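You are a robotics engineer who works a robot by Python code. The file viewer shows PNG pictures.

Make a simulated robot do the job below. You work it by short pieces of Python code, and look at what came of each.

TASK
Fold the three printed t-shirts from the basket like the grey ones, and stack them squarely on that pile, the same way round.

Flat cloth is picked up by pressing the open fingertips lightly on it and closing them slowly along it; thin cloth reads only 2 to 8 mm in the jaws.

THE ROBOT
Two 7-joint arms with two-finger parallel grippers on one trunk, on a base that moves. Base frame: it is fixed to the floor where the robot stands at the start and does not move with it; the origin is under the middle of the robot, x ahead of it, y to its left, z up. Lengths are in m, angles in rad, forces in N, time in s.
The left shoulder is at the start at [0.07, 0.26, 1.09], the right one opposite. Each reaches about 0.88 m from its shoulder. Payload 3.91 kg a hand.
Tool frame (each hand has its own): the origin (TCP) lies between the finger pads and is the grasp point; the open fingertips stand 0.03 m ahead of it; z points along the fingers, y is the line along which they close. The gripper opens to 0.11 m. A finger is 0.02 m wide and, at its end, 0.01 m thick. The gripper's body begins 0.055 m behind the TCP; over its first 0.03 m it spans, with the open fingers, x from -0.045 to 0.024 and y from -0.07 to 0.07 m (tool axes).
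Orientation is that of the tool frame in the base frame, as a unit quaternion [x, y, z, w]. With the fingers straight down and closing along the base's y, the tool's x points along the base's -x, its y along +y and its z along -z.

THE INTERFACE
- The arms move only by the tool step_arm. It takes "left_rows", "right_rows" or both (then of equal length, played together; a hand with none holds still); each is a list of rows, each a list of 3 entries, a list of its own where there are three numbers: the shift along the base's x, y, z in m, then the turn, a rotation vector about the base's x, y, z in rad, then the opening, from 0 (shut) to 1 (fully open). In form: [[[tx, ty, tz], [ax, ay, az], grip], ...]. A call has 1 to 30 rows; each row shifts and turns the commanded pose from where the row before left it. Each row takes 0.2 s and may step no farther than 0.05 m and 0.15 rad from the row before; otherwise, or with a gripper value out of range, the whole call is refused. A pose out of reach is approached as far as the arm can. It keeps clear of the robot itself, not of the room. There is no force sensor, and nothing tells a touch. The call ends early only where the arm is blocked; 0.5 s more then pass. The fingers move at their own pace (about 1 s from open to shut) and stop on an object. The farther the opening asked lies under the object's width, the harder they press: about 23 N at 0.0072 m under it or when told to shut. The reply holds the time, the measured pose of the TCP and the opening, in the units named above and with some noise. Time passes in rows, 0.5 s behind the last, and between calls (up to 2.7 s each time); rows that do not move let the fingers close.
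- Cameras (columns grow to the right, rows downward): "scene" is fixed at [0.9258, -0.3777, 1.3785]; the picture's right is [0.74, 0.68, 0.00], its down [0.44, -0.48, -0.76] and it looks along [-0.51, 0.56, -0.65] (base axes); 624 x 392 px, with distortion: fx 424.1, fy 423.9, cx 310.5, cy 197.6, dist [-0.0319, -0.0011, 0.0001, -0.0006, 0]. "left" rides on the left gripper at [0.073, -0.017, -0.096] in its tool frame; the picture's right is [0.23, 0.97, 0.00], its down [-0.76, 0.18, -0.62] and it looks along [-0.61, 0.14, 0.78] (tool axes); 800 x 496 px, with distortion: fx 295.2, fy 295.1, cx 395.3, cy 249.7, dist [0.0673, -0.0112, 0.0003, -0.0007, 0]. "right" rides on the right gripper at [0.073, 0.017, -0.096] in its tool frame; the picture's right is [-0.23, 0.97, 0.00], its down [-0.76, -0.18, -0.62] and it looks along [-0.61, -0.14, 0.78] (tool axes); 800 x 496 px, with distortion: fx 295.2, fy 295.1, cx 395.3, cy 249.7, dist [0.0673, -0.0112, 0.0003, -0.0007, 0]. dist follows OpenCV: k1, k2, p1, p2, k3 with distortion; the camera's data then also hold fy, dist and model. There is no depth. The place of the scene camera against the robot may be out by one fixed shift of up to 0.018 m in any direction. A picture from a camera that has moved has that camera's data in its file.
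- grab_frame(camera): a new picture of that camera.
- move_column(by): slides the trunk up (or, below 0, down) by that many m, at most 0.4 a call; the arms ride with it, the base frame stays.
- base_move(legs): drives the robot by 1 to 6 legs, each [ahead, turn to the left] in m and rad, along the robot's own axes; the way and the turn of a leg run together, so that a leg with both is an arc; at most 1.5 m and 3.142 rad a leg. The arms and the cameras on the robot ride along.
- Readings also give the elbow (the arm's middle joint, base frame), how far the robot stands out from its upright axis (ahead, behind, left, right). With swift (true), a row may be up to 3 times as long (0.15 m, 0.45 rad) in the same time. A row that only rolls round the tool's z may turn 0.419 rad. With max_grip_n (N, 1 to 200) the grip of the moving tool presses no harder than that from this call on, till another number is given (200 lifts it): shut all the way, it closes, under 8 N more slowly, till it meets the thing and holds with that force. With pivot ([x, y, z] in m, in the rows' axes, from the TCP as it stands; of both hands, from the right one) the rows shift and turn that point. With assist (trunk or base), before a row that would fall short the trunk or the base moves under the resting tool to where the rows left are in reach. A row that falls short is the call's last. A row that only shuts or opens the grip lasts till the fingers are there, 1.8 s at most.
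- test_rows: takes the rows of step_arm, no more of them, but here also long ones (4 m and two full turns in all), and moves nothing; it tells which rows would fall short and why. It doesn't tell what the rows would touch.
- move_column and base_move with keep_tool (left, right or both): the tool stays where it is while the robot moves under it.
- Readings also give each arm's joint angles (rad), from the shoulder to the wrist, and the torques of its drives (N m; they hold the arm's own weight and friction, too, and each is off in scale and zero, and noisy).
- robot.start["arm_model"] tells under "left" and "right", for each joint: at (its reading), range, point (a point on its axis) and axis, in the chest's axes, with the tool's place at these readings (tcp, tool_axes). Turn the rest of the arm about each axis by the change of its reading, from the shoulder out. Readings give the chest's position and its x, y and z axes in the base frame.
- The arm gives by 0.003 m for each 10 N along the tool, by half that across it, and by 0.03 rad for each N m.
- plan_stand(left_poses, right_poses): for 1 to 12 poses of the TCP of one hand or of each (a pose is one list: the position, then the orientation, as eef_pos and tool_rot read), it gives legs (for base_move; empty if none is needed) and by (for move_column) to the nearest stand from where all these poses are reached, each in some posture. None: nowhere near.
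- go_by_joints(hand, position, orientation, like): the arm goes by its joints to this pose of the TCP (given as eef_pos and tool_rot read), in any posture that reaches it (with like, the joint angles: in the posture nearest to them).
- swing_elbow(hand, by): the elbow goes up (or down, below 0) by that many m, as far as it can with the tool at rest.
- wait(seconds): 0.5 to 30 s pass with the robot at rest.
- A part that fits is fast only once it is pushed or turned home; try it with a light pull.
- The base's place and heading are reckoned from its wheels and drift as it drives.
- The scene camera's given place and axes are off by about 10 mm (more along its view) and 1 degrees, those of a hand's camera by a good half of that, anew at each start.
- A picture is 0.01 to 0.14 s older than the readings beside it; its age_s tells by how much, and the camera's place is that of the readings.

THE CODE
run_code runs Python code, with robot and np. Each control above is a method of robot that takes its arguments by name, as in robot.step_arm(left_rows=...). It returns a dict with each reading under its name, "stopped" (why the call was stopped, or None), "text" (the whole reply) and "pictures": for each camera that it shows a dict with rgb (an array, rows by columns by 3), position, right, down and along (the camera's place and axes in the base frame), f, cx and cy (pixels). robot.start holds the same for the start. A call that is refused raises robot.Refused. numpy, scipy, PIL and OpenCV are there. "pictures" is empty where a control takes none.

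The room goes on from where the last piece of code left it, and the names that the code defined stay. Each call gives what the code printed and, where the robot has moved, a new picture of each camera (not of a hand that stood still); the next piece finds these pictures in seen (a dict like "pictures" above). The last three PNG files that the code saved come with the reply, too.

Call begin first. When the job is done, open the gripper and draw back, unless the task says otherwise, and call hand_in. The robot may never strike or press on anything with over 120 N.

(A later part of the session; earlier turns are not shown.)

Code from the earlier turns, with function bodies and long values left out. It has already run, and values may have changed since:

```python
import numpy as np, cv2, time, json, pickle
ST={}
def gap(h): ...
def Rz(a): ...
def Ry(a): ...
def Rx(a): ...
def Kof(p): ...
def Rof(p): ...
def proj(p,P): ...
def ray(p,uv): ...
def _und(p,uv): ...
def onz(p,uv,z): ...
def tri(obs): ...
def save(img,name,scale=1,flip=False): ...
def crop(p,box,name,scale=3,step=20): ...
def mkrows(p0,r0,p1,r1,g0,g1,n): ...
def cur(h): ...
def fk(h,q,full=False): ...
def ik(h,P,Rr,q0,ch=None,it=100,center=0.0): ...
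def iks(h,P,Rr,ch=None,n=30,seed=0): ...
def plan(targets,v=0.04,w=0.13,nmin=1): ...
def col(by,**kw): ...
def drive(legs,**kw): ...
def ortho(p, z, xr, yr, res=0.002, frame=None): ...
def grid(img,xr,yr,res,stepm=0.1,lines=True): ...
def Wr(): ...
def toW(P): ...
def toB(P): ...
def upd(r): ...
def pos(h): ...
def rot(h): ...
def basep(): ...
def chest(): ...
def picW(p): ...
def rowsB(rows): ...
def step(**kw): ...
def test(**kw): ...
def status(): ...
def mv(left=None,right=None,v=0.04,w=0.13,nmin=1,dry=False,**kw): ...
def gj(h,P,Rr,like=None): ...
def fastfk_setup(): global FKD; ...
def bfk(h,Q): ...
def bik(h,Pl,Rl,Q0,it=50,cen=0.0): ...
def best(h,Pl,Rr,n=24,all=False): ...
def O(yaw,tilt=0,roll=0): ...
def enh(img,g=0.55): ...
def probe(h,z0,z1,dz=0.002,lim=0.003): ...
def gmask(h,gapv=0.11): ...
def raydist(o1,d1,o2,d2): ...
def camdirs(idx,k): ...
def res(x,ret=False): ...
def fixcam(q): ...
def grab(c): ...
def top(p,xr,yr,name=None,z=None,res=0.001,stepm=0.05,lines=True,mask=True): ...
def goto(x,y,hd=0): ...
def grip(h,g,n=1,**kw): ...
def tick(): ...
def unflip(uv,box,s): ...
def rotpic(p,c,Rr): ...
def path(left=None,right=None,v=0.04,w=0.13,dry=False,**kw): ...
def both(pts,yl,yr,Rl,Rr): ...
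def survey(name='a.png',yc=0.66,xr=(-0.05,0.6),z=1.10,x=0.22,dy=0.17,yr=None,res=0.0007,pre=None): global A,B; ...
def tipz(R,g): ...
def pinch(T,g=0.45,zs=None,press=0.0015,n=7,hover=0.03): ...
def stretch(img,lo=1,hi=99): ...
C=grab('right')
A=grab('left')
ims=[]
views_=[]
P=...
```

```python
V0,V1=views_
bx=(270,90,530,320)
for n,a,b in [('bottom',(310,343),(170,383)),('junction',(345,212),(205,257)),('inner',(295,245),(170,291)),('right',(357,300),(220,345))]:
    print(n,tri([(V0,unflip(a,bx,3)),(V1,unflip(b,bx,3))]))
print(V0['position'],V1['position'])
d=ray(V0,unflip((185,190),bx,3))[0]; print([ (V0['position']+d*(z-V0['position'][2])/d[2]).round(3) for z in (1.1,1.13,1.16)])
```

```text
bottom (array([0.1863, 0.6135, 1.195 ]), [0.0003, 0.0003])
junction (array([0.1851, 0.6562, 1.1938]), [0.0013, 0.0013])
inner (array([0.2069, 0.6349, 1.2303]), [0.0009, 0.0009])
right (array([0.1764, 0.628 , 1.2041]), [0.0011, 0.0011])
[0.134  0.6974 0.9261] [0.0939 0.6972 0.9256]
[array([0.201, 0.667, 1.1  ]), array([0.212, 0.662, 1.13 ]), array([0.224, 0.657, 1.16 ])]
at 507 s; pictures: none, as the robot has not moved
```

```python
T0=[time.time(),ST['time']]
path(left=[([0.13,0.86,1.02],O(-95,95)),([0.12,1.0,1.1],O(-95,30))],v=0.045,w=0.145)
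path(left=[([0.12,1.0,1.25],O(-95,5))],right=[([0.18,0.72,1.33],O(90,25))],v=0.045)
col(-0.2)
path(right=[([0.18,0.72,1.08],O(90,20)),([0.18,0.58,0.90],O(90,20)),([0.18,0.46,0.80],O(90,20))],v=0.035)
drive([[0.1,0]],keep_tool='right')
path(left=[([0.2,0.82,1.1],O(-100,-5),1.0)],v=0.045)
A=grab('left'); top(A,(-0.05,0.5),(0.3,1.0),'a.png',res=0.0007)
tick(); status()
```

```text
wall 107 sim 19.0 02:55
left [0.1996 0.8212 1.0998] z [ 0.02  0.08 -1.  ] y [ 0.99 -0.17  0.  ] gap 0.11 q [ 2.39  0.19 -2.14  1.64 -1.25  0.74  1.13] elb [0.01 0.97 1.39]
right [0.1807 0.4605 0.8009] z [-0.    0.34 -0.94] y [-1. -0.  0.] gap 0.0048 q [ 1.66  0.7  -2.01  1.86 -0.87  0.1   1.16] elb [0.06 0.19 1.14]
base [-0.3259  0.6659  0.1614] chest z 1.1288 t 525.6 stopped None
at 526 s; pictures: scene, right, left, a.png
```

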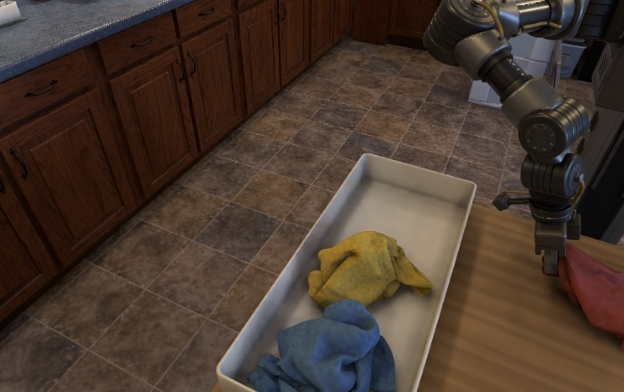

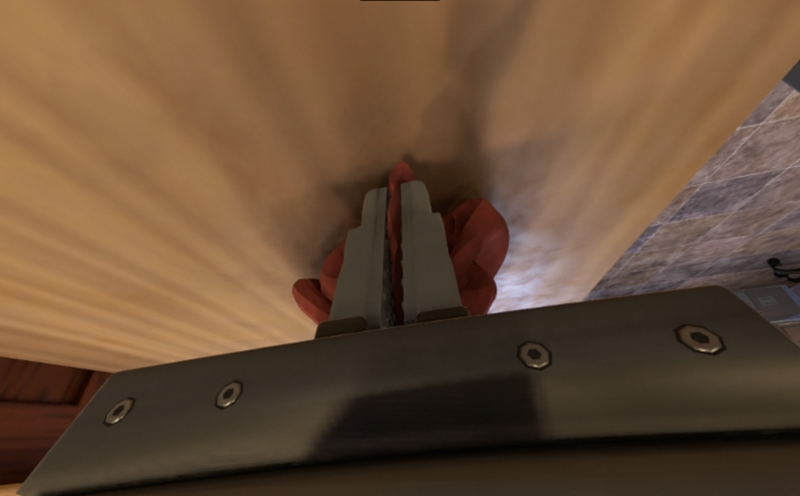

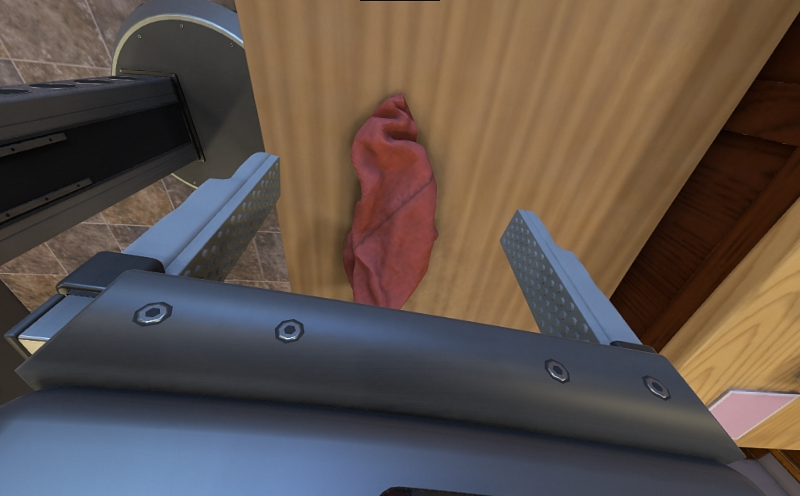

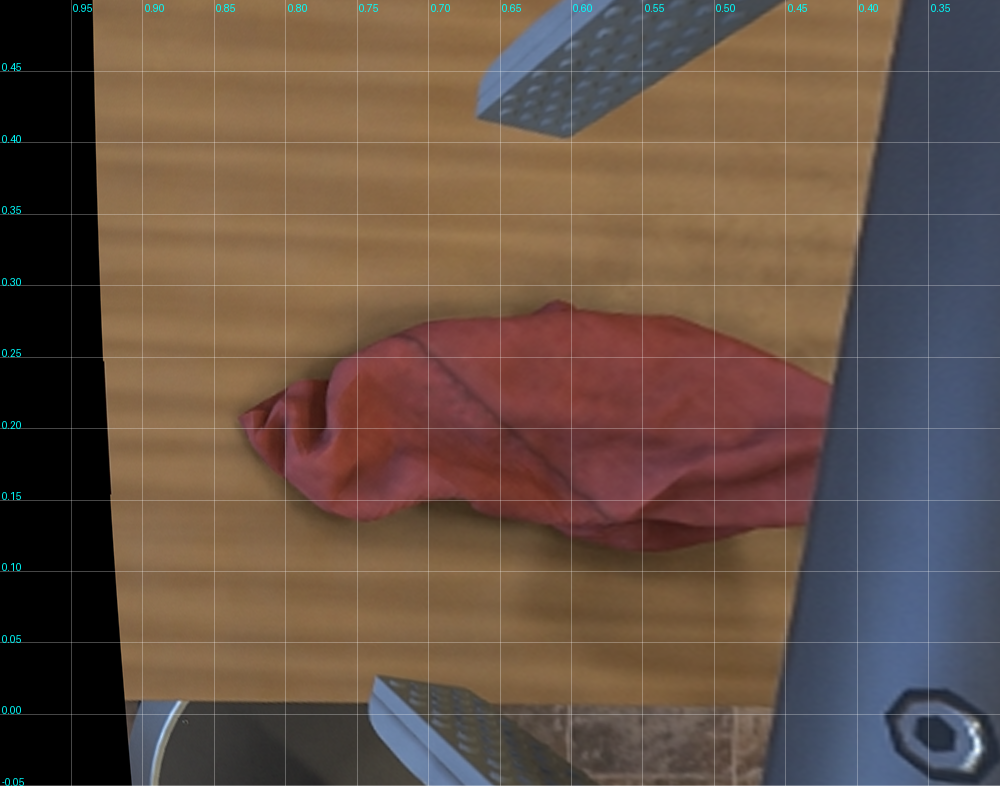

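```python
T0=[time.time(),ST['time']]
grip('right',0.6)
path(left=[([0.30,0.76,0.98],O(-130,-5)),([0.31,0.75,0.89],O(-160,-5))],right=[([0.18,0.40,0.88],O(90,20)),([0.25,0.45,1.02],O(105,0),1.0)],v=0.045)
A=grab('left');B=grab('right'); top(A,(0.08,0.36),(0.55,0.87),'a.png',res=0.0004,z=0.76,stepm=0.02,lines=False); top(B,(0.0,0.4),(0.38,0.9),'b.png',res=0.0006,z=0.76)
tick(); status()
```

```text
gap [0.0655]
wall 19 sim 4.2 02:56
left [0.3096 0.7505 0.8912] z [ 0.08  0.03 -1.  ] y [ 0.34 -0.94  0.  ] gap 0.11 q [ 1.88 -0.02 -2.21  1.19 -1.07  0.43  0.01] elb [0.11 0.9  1.23]
right [0.2505 0.4511 1.0191] z [ 0. -0. -1.] y [-0.97 -0.26 -0.  ] gap 0.1096 q [ 2.16  0.37 -2.12  1.56 -1.26  0.55  0.87] elb [0.06 0.3  1.32]
base [-0.3259  0.6659  0.1614] chest z 1.1294 t 529.8 stopped None
at 530 s; pictures: scene, right, left, a.png, b.png
```

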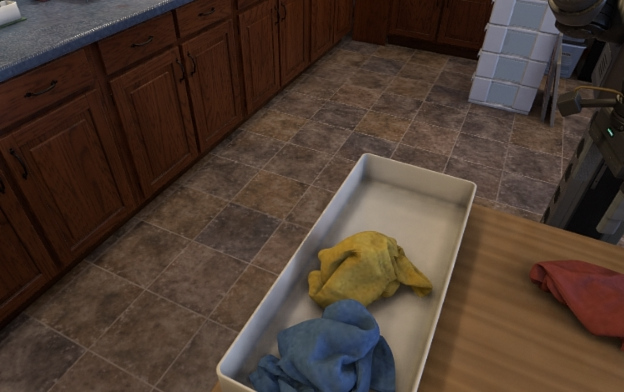

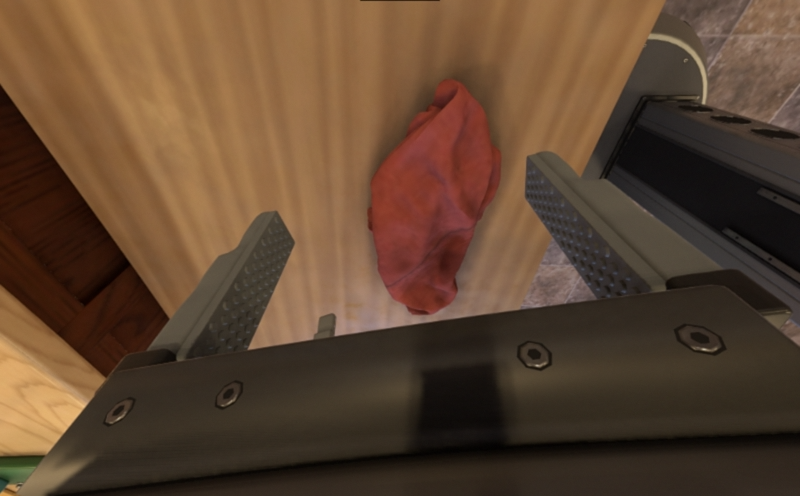

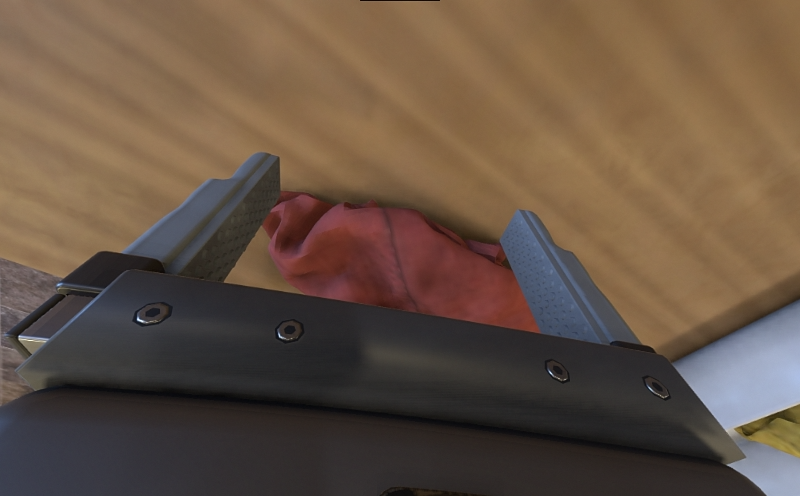

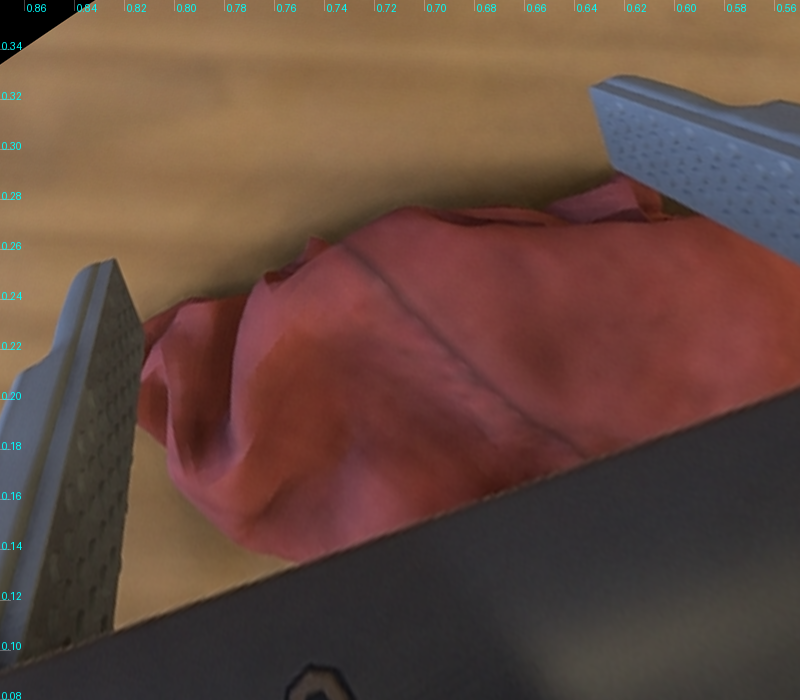

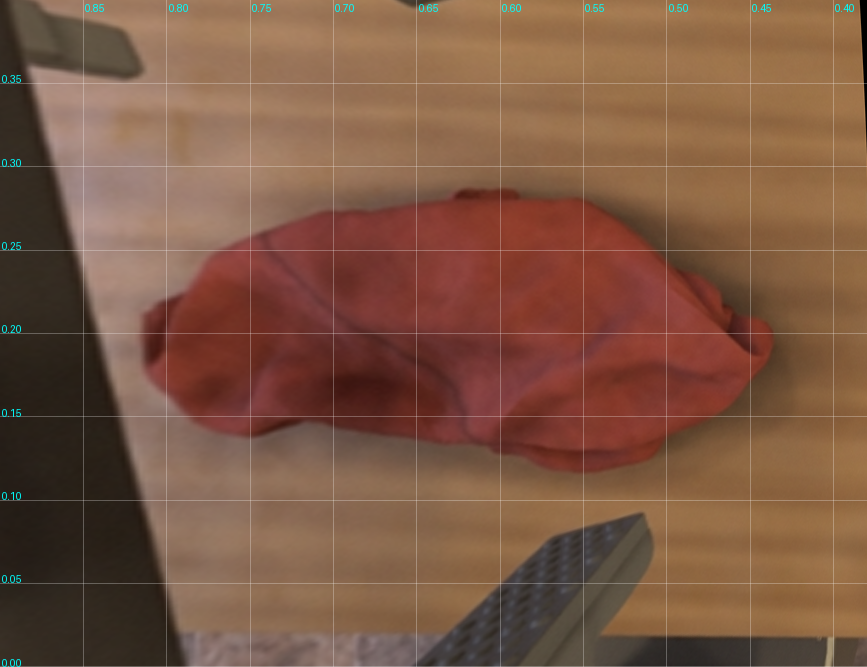

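```python
T0=[time.time(),ST['time']]
pinch({'left':((0.251,0.723),O(-136,0))},g=0.42,zs=0.75,n=5)
path(left=[([0.24,0.74,0.9],),([0.19,0.76,1.14],O(-120,15))],right=[([0.2,0.42,1.02],O(100,20)),([0.19,0.45,0.98],O(98,52))],v=0.04)
col(0.2)
path(right=[([0.19,0.47,1.12],O(98,52))])
A=grab('right'); save(enh(A['rgb'][0:340,220:580],0.6),'a.png',2.8,True)
tick(); status()
```

```text
{'left': array([-0.0009, -0.0001,  0.0016])}
gap {'left': 0.0085}
wall 127 sim 17.1 02:58
left [0.1887 0.7612 1.3414] z [-0.13 -0.23 -0.96] y [ 0.87 -0.5   0.  ] gap 0.0036 q [ 2.33  0.25 -1.97  1.5  -1.21  0.94  0.8 ] elb [0.03 1.   1.58]
right [0.1879 0.4701 1.1192] z [-0.11  0.78 -0.62] y [-0.99 -0.14 -0.01] gap 0.1096 q [ 1.66  0.91 -1.84  1.8  -0.64  0.62  0.99] elb [0.01 0.13 1.34]
base [-0.3259  0.6659  0.1614] chest z 1.3283 t 546.9 stopped None
at 547 s; pictures: scene, right, left, a.png
```

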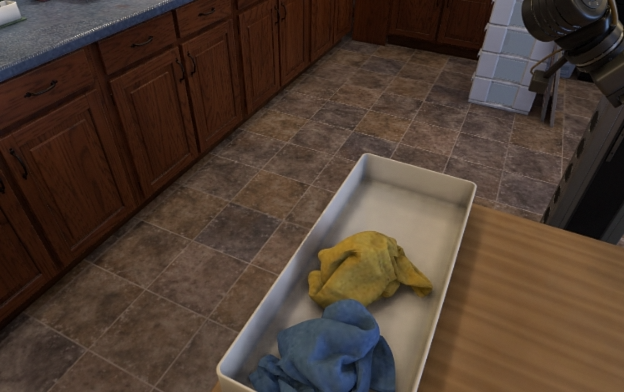

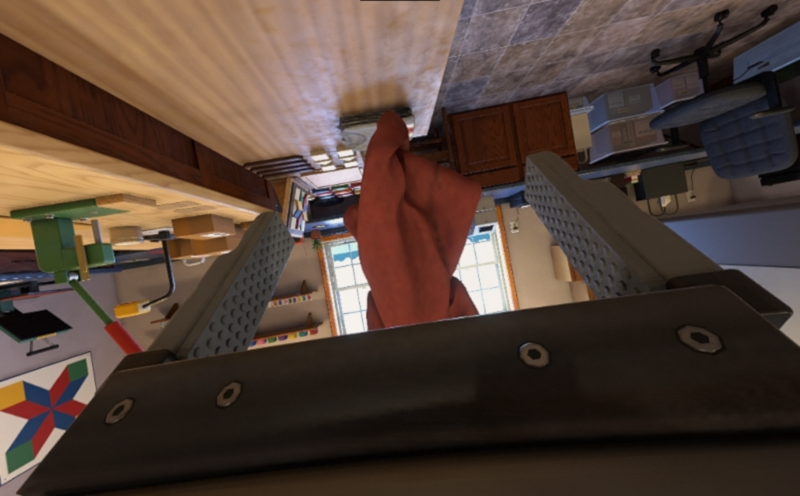

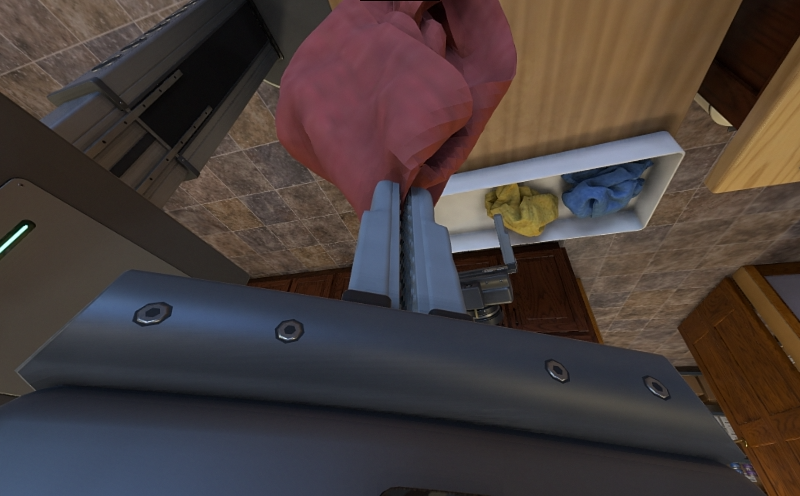

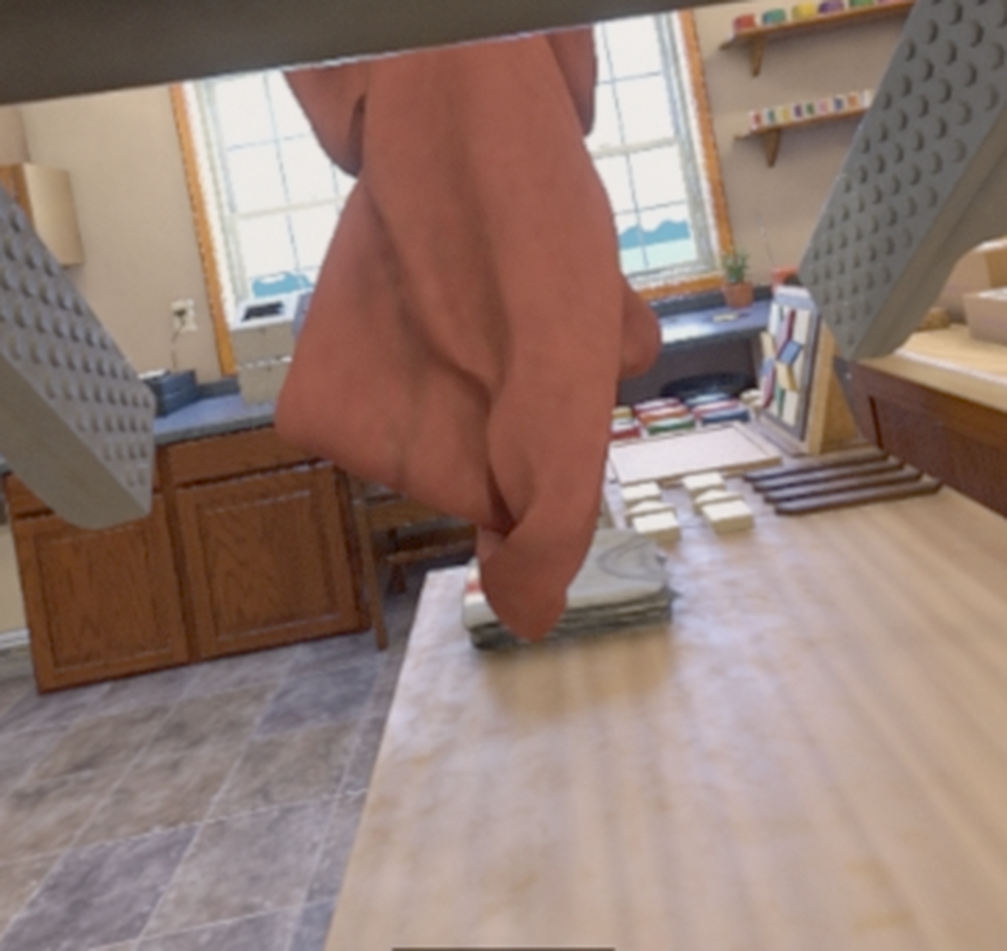

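```python
T0=[time.time(),ST['time']]
def two(hand,p1,p2,box=(260,60,560,330),wait=0.5,s=3.5,**kw):
    global B,C
    path(**{hand:[p1]},**kw); upd(robot.wait(seconds=wait)); B=grab(hand)
    path(**{hand:[p2]}); C=grab(hand)
    crop(enh(B['rgb'],0.6),box,'a.png',s); crop(enh(C['rgb'],0.6),box,'b.png',s)
two('right',([0.22,0.52,1.08],O(100,52)),([0.15,0.54,1.07],O(90,52)),left=[([0.19,0.76,1.34],O(-45,10))],w=0.12)
tick(); status()
```

```text
wall 34 sim 5.6 02:59
left [0.191  0.7591 1.3406] z [ 0.12 -0.12 -0.99] y [0.71 0.71 0.  ] gap 0.0036 q [ 2.36  0.26 -1.88  1.68 -1.23  0.64  2.25] elb [0.02 1.   1.59]
right [0.1467 0.5386 1.0712] z [ 0.01  0.79 -0.62] y [-1.    0.   -0.01] gap 0.1096 q [ 1.5   0.87 -1.83  2.02 -0.48  0.21  1.16] elb [0.02 0.14 1.3 ]
base [-0.3259  0.6659  0.1614] chest z 1.3332 t 552.5 stopped None
at 553 s; pictures: scene, right, left, a.png, b.png
```

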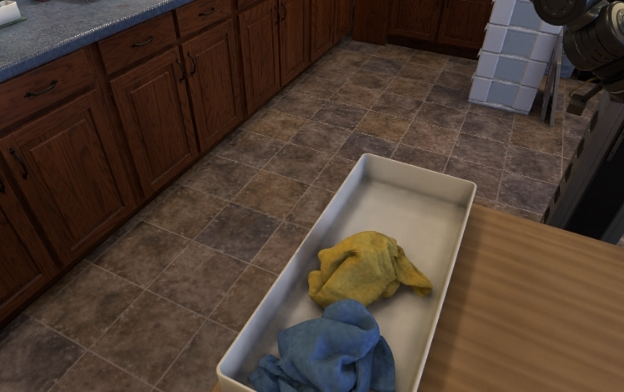

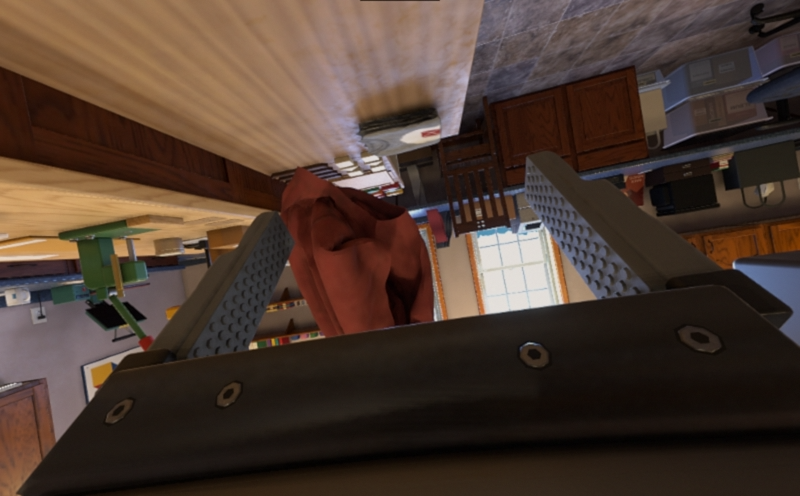

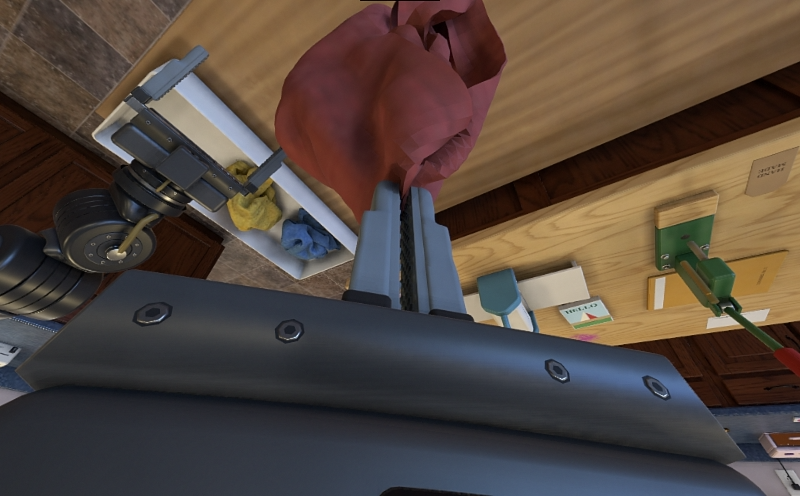

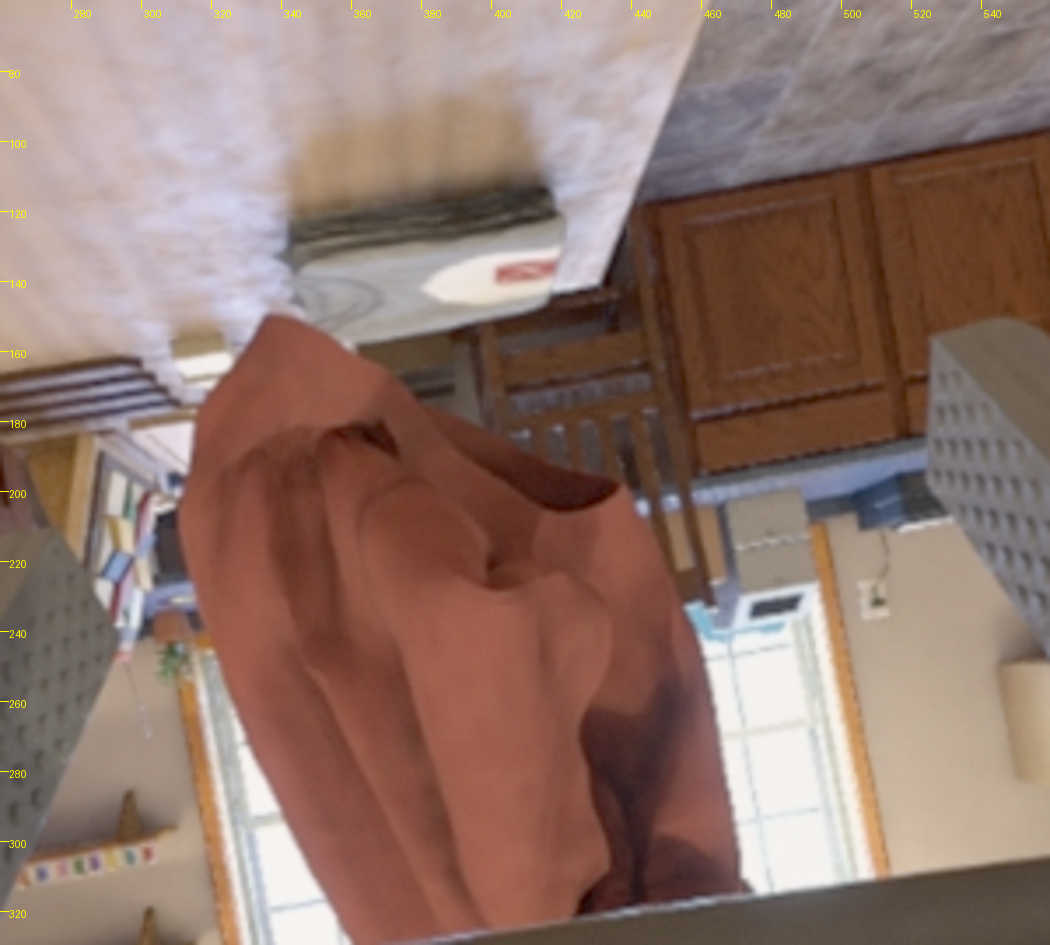

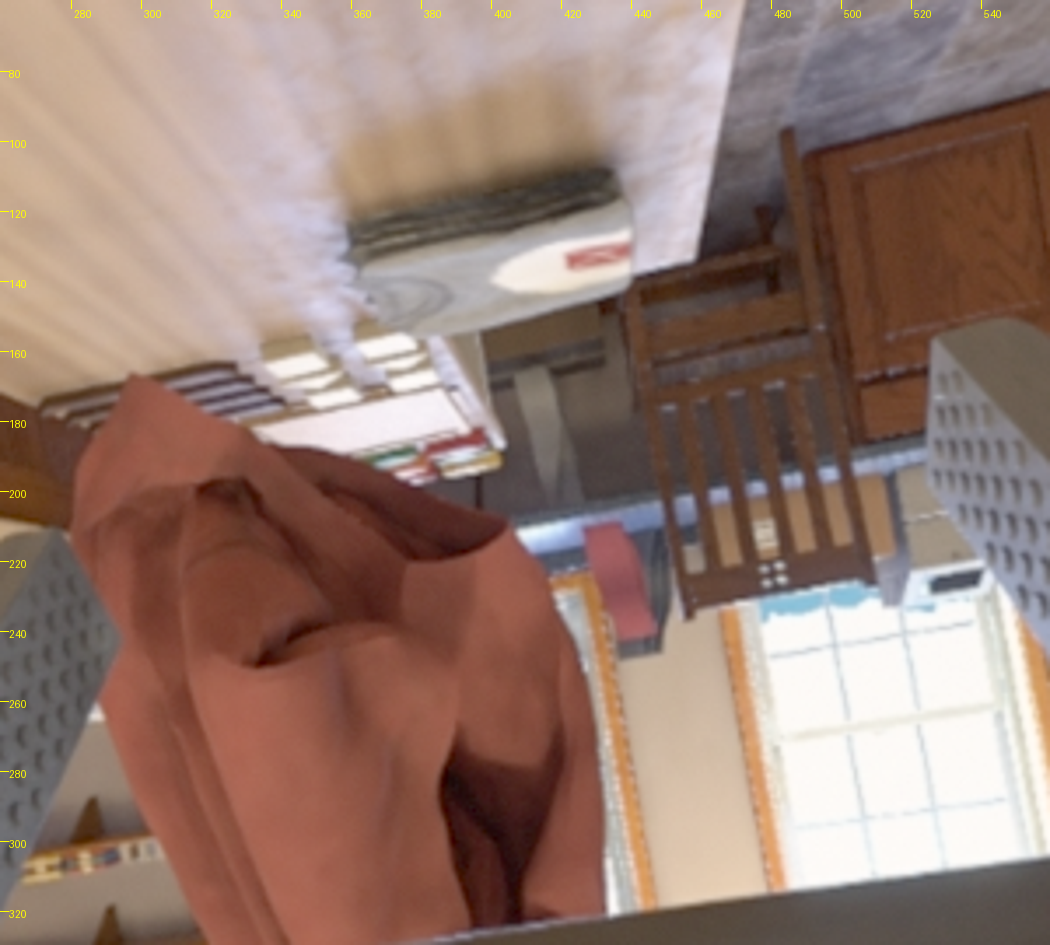

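```python
T0=[time.time(),ST['time']]
for n,a,b in [('tip',(398,225),(332,248)),('low',(337,149),(298,167)),('r',(436,197),(404,207))]:
    print(n,tri([(B,a),(C,b)]))
X,_=tri([(B,(398,225)),(C,(332,248))])
path(right=[([X[0]-0.005,X[1]-0.06,X[2]+0.035],O(90,55),0.8),([X[0]-0.005,X[1]+0.008,X[2]+0.025],O(90,55),0.8)],v=[0.04,0.02])
A=grab('right'); save(enh(A['rgb'][0:340,220:580],0.6),'a.png',2.8,True)
tick(); status()
```

```text
tip (array([0.2109, 0.6388, 1.0641]), [0.0004, 0.0004])
low (array([0.2541, 0.7023, 0.9752]), [0.0018, 0.0018])
r (array([0.16  , 0.7279, 1.033 ]), [0.0007, 0.0007])
wall 26 sim 2.7 03:00
left [0.1905 0.759  1.3409] z [ 0.12 -0.12 -0.99] y [0.71 0.71 0.  ] gap 0.0036 q [ 2.37  0.26 -1.88  1.67 -1.24  0.66  2.24] elb [0.01 1.   1.59]
right [0.2046 0.648  1.0901] z [ 0.    0.82 -0.58] y [-1.    0.01  0.  ] gap 0.0879 q [ 1.5   0.57 -1.76  1.79 -0.46  0.22  1.28] elb [0.09 0.23 1.3 ]
base [-0.3259  0.6659  0.1614] chest z 1.327 t 555.2 stopped None
at 555 s; pictures: scene, right, a.png
```

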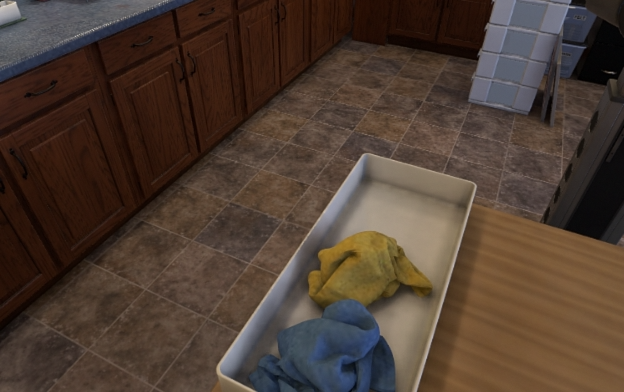

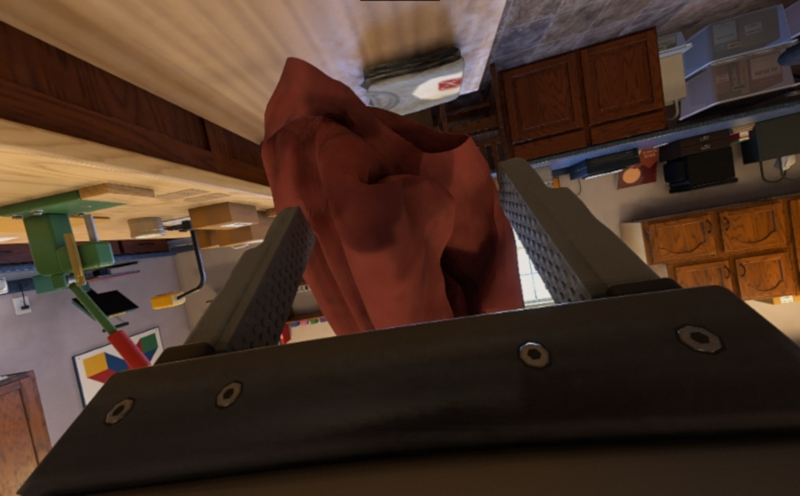

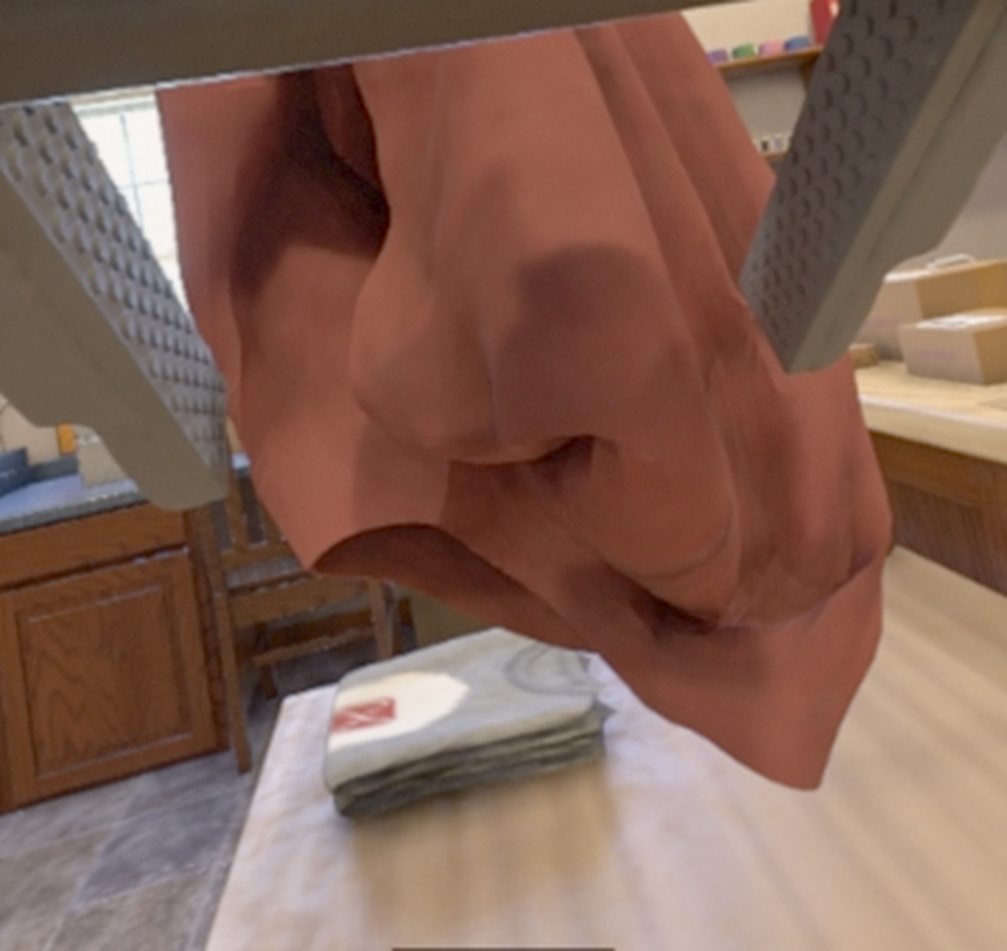

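```python
T0=[time.time(),ST['time']]
grip('right',0,3)
if gap('right')>0.001:
    path(left=[([0.19,0.82,1.30],O(-70,10))],right=[([0.2,0.58,1.22],O(90,50))])
    grip('left',1.0)
    path(left=[([0.18,0.92,1.3],O(-95,20)),([0.19,0.88,1.10],O(-98,52))],right=[([0.2,0.56,1.36],O(90,40)),([0.2,0.56,1.36],O(90,40))],v=0.045)
    upd(robot.wait(seconds=0.5))
    A=grab('left'); save(enh(A['rgb'][20:340,220:580],0.6),'a.png',2.8,True)
tick(); status()
```

```text
gap [0.0045]
gap [0.1099]
wall 67 sim 8.5 03:01
left [0.1906 0.8797 1.1001] z [-0.11 -0.78 -0.62] y [ 0.99 -0.14  0.  ] gap 0.1099 q [ 1.75  0.88 -2.06  1.76 -0.49  0.67  0.98] elb [0.   1.2  1.36]
right [0.1982 0.5606 1.3601] z [ 0.01  0.64 -0.77] y [-1.    0.01 -0.  ] gap 0.0042 q [ 2.15  0.63 -1.67  1.73 -0.95  0.7   1.52] elb [0.02 0.21 1.5 ]
base [-0.3259  0.6659  0.1614] chest z 1.3262 t 563.7 stopped None
at 564 s; pictures: scene, right, left, a.png
```

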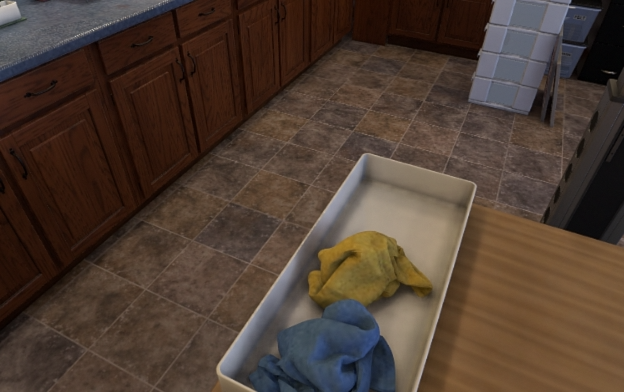

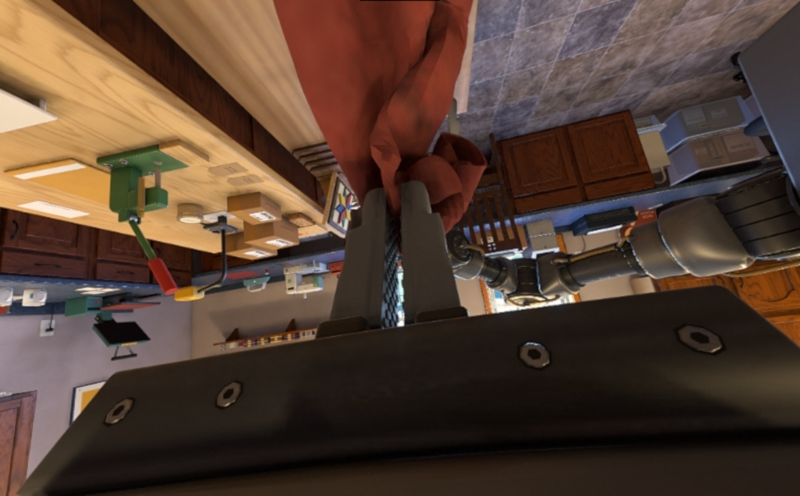

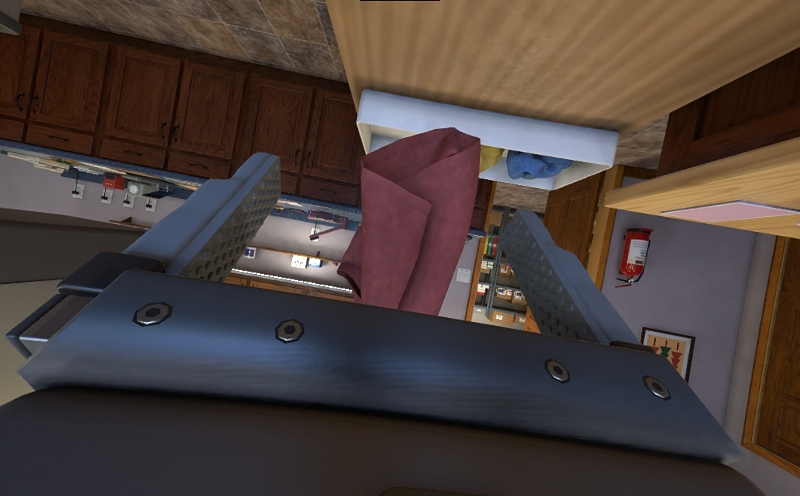

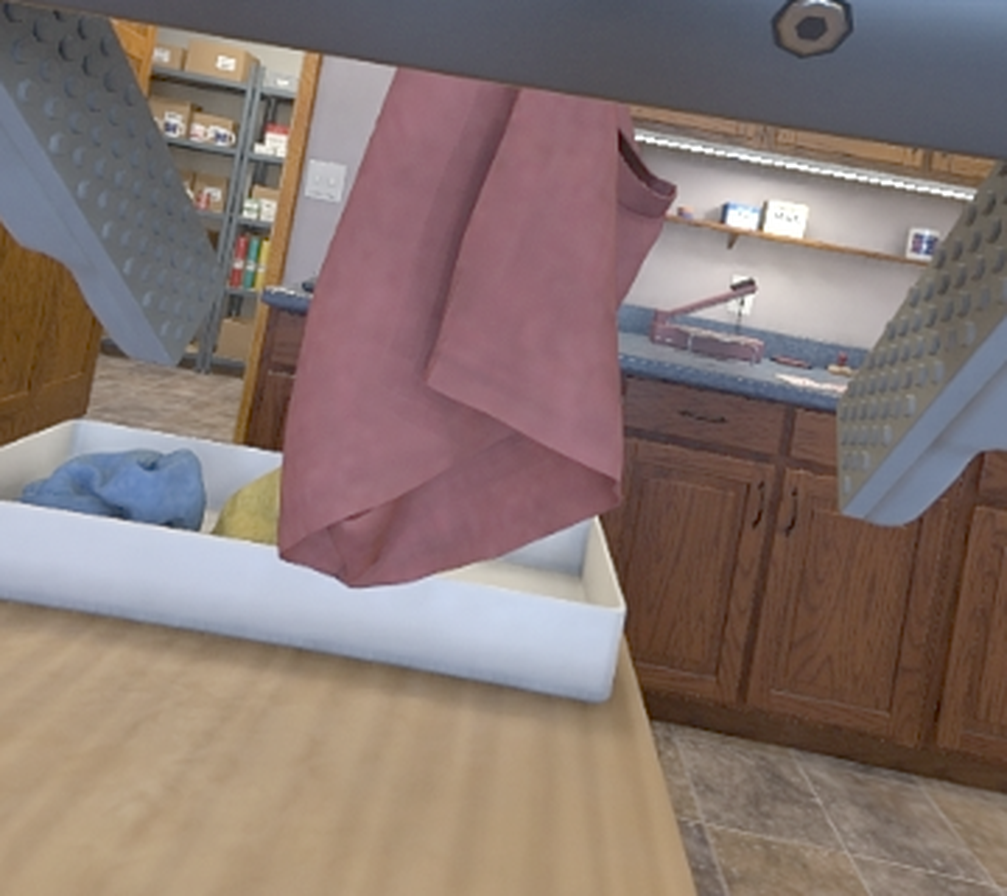

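```python
T0=[time.time(),ST['time']]
views_=[]
for pl,R,pr in [([0.21,0.72,1.06],O(-98,82),[0.2,0.60,1.46]),([0.21,0.64,1.04],O(-98,110),[0.2,0.60,1.46]),([0.21,0.60,1.03],O(-98,128),[0.2,0.62,1.46])]:
    P=dict(left=[(pl,R)],right=[(pr,O(90,48))])
    if path(**P,dry=True): 
        path(**P,v=0.035)
        B=grab('left'); views_.append(B)
save(np.hstack([enh(B['rgb'][70:320,270:530],0.45)[::-1,::-1] for B in views_]),'a.png',2.2)
tick(); status()
```

```text
5 rows; every row is in reach
4 rows; every row is in reach
3 rows; every row is in reach
wall 44 sim 7.3 03:03
left [0.2096 0.5991 1.0295] z [-0.11 -0.78  0.61] y [ 0.99 -0.14  0.  ] gap 0.1099 q [ 0.72  0.03 -1.23  0.76  0.25  1.4   1.11] elb [0.   0.91 1.05]
right [0.1985 0.6203 1.4612] z [ 0.01  0.74 -0.67] y [-1.    0.   -0.01] gap 0.0045 q [ 2.2   0.51 -1.54  1.55 -0.91  0.78  1.64] elb [0.03 0.25 1.53]
base [-0.3259  0.6659  0.1614] chest z 1.3289 t 571.0 stopped None
at 571 s; pictures: scene, right, left, a.png
```

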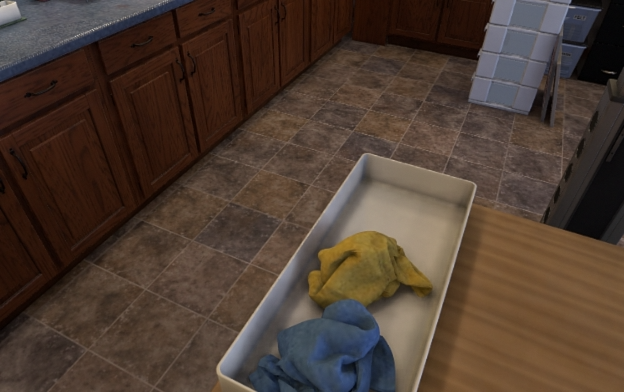

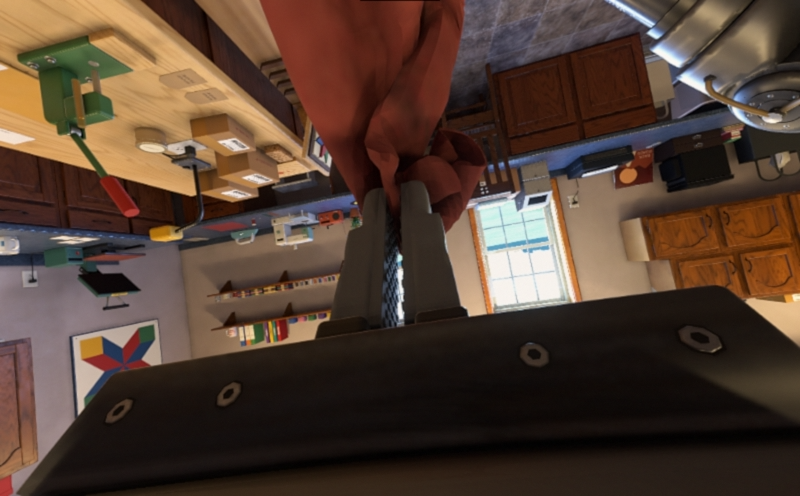

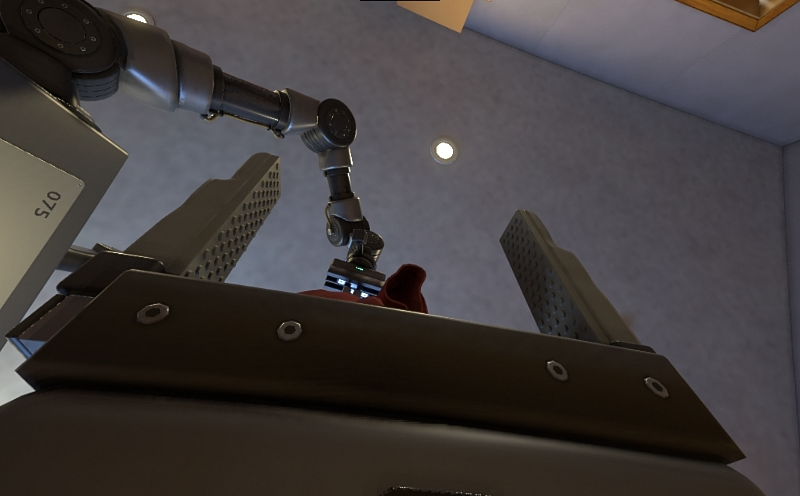

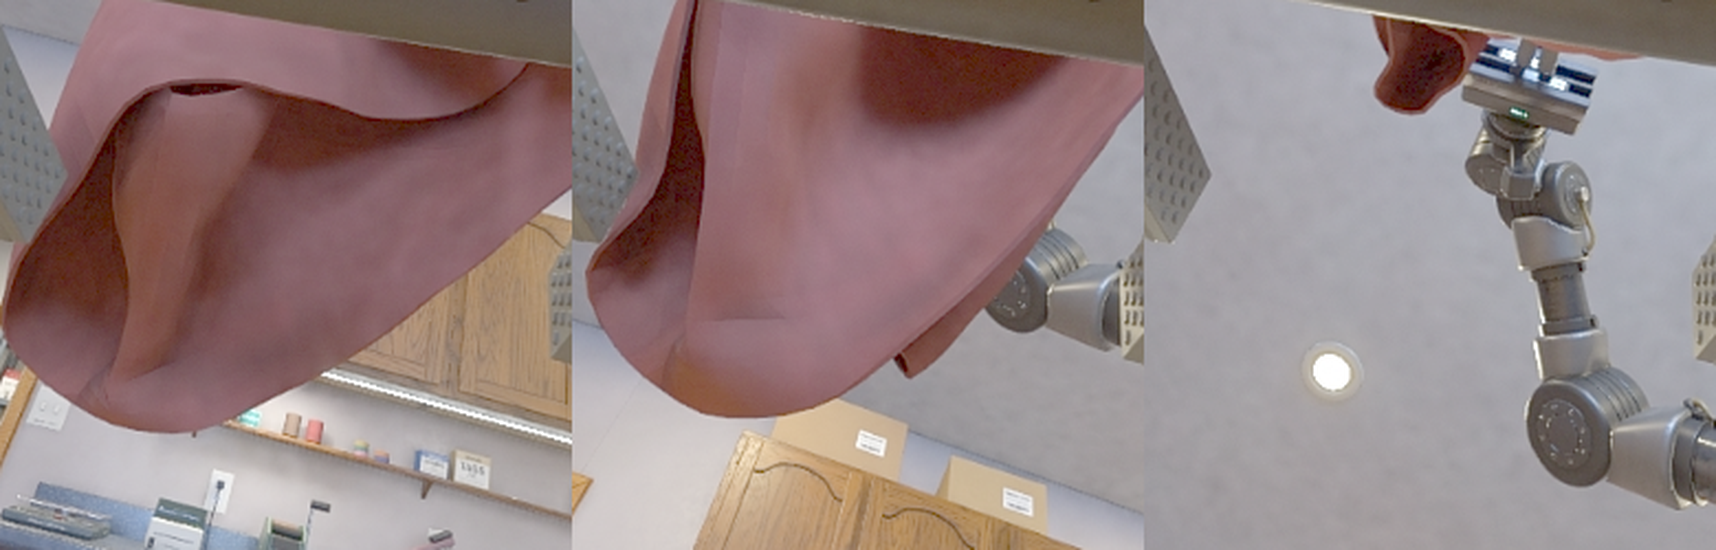

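```python
T0=[time.time(),ST['time']]
views_=[]
for pl,R in [([0.20,0.68,1.0],O(-98,132)),([0.19,0.72,1.03],O(-98,126)),([0.17,0.75,1.06],O(-98,112))]:
    P=dict(left=[(pl,R)])
    if path(**P,dry=True): 
        path(**P,v=0.035)
        B=grab('left'); views_.append(B)
save(np.hstack([enh(B['rgb'][70:320,270:530],0.45)[::-1,::-1] for B in views_]),'a.png',2.2)
tick(); status()
```

```text
3 rows; every row is in reach
2 rows; every row is in reach
2 rows; every row is in reach
wall 32 sim 6.1 03:03
left [0.1698 0.75   1.0597] z [-0.13 -0.92  0.37] y [ 0.99 -0.13  0.  ] gap 0.1099 q [ 0.83  0.61 -1.48  1.42  0.29  1.1   1.15] elb [-0.01  1.12  1.11]
right [0.199  0.6206 1.4612] z [ 0.01  0.74 -0.67] y [-1.    0.01 -0.01] gap 0.0045 q [ 2.2   0.51 -1.54  1.56 -0.91  0.78  1.64] elb [0.03 0.25 1.54]
base [-0.326   0.6659  0.1614] chest z 1.33 t 577.1 stopped None
at 577 s; pictures: scene, left, a.png
```

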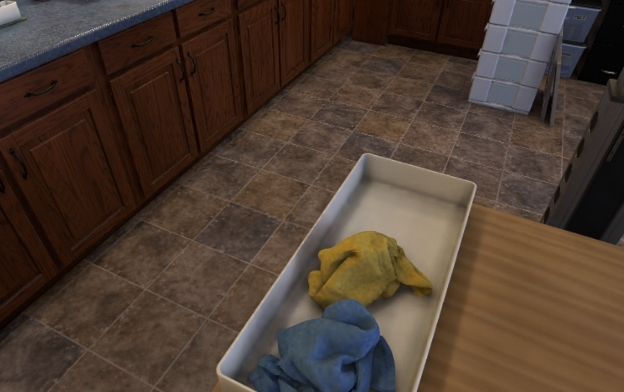

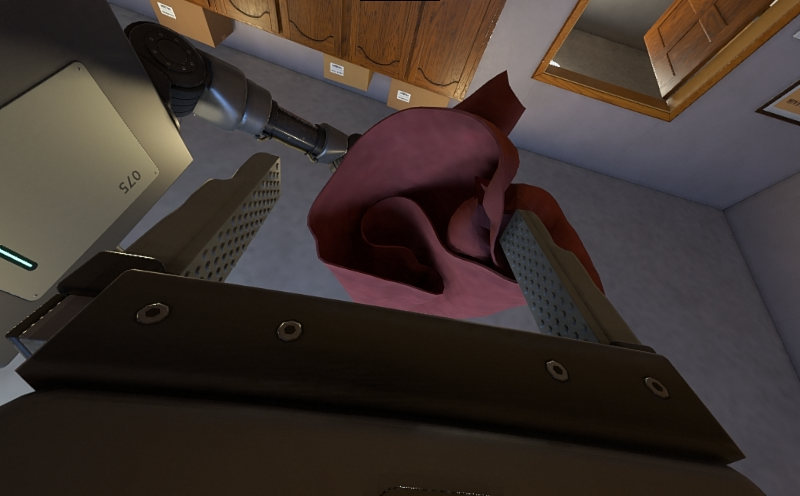

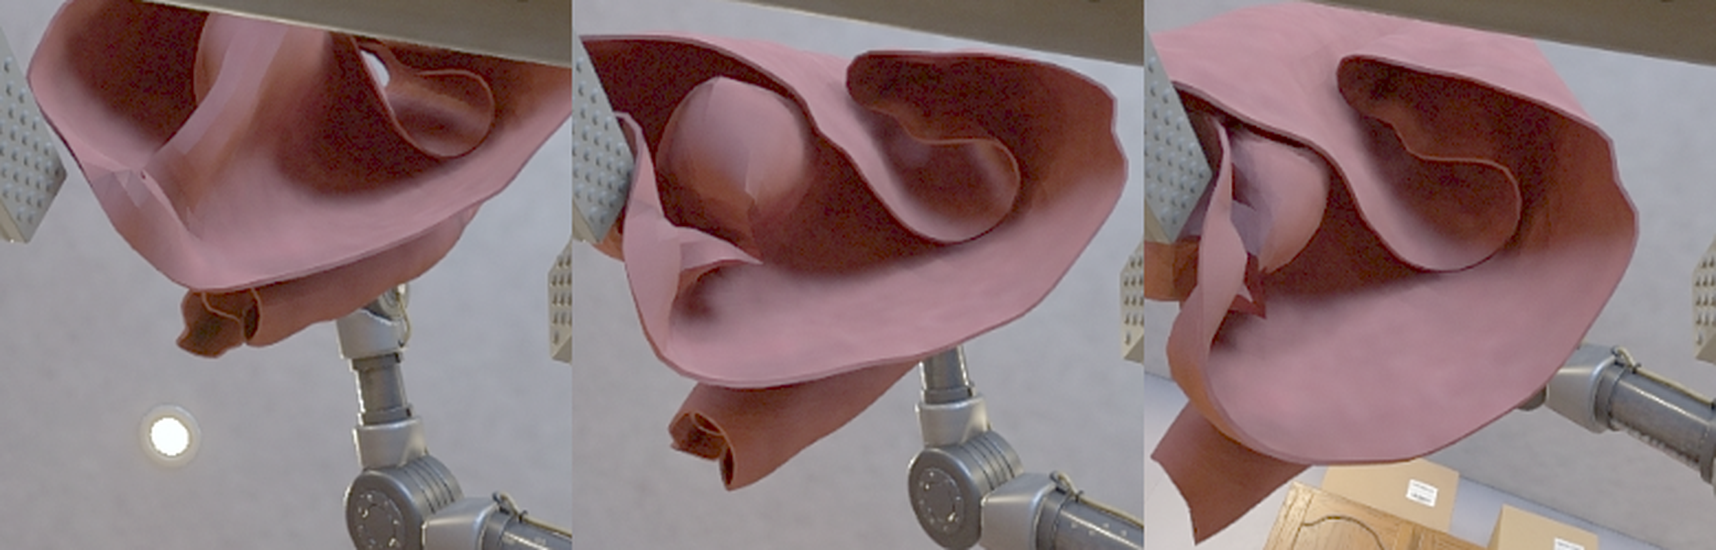

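```python
T0=[time.time(),ST['time']]
fr=[grab('left')['rgb'].astype(float) for i in range(6)]
g=np.mean(fr,0)[70:320,270:560][::-1,::-1]
g2=cv2.GaussianBlur(views_[1]['rgb'].astype(float),(0,0),1.2)[70:320,270:560][::-1,::-1]
f=lambda g:(255*np.clip(g/70,0,1)**0.6).astype(np.uint8)
save(np.hstack([f(g),f(g2)]),'a.png',2.8)
tick()
```

```text
wall 17 sim 0.0 03:04
at 579 s; pictures: a.png
```

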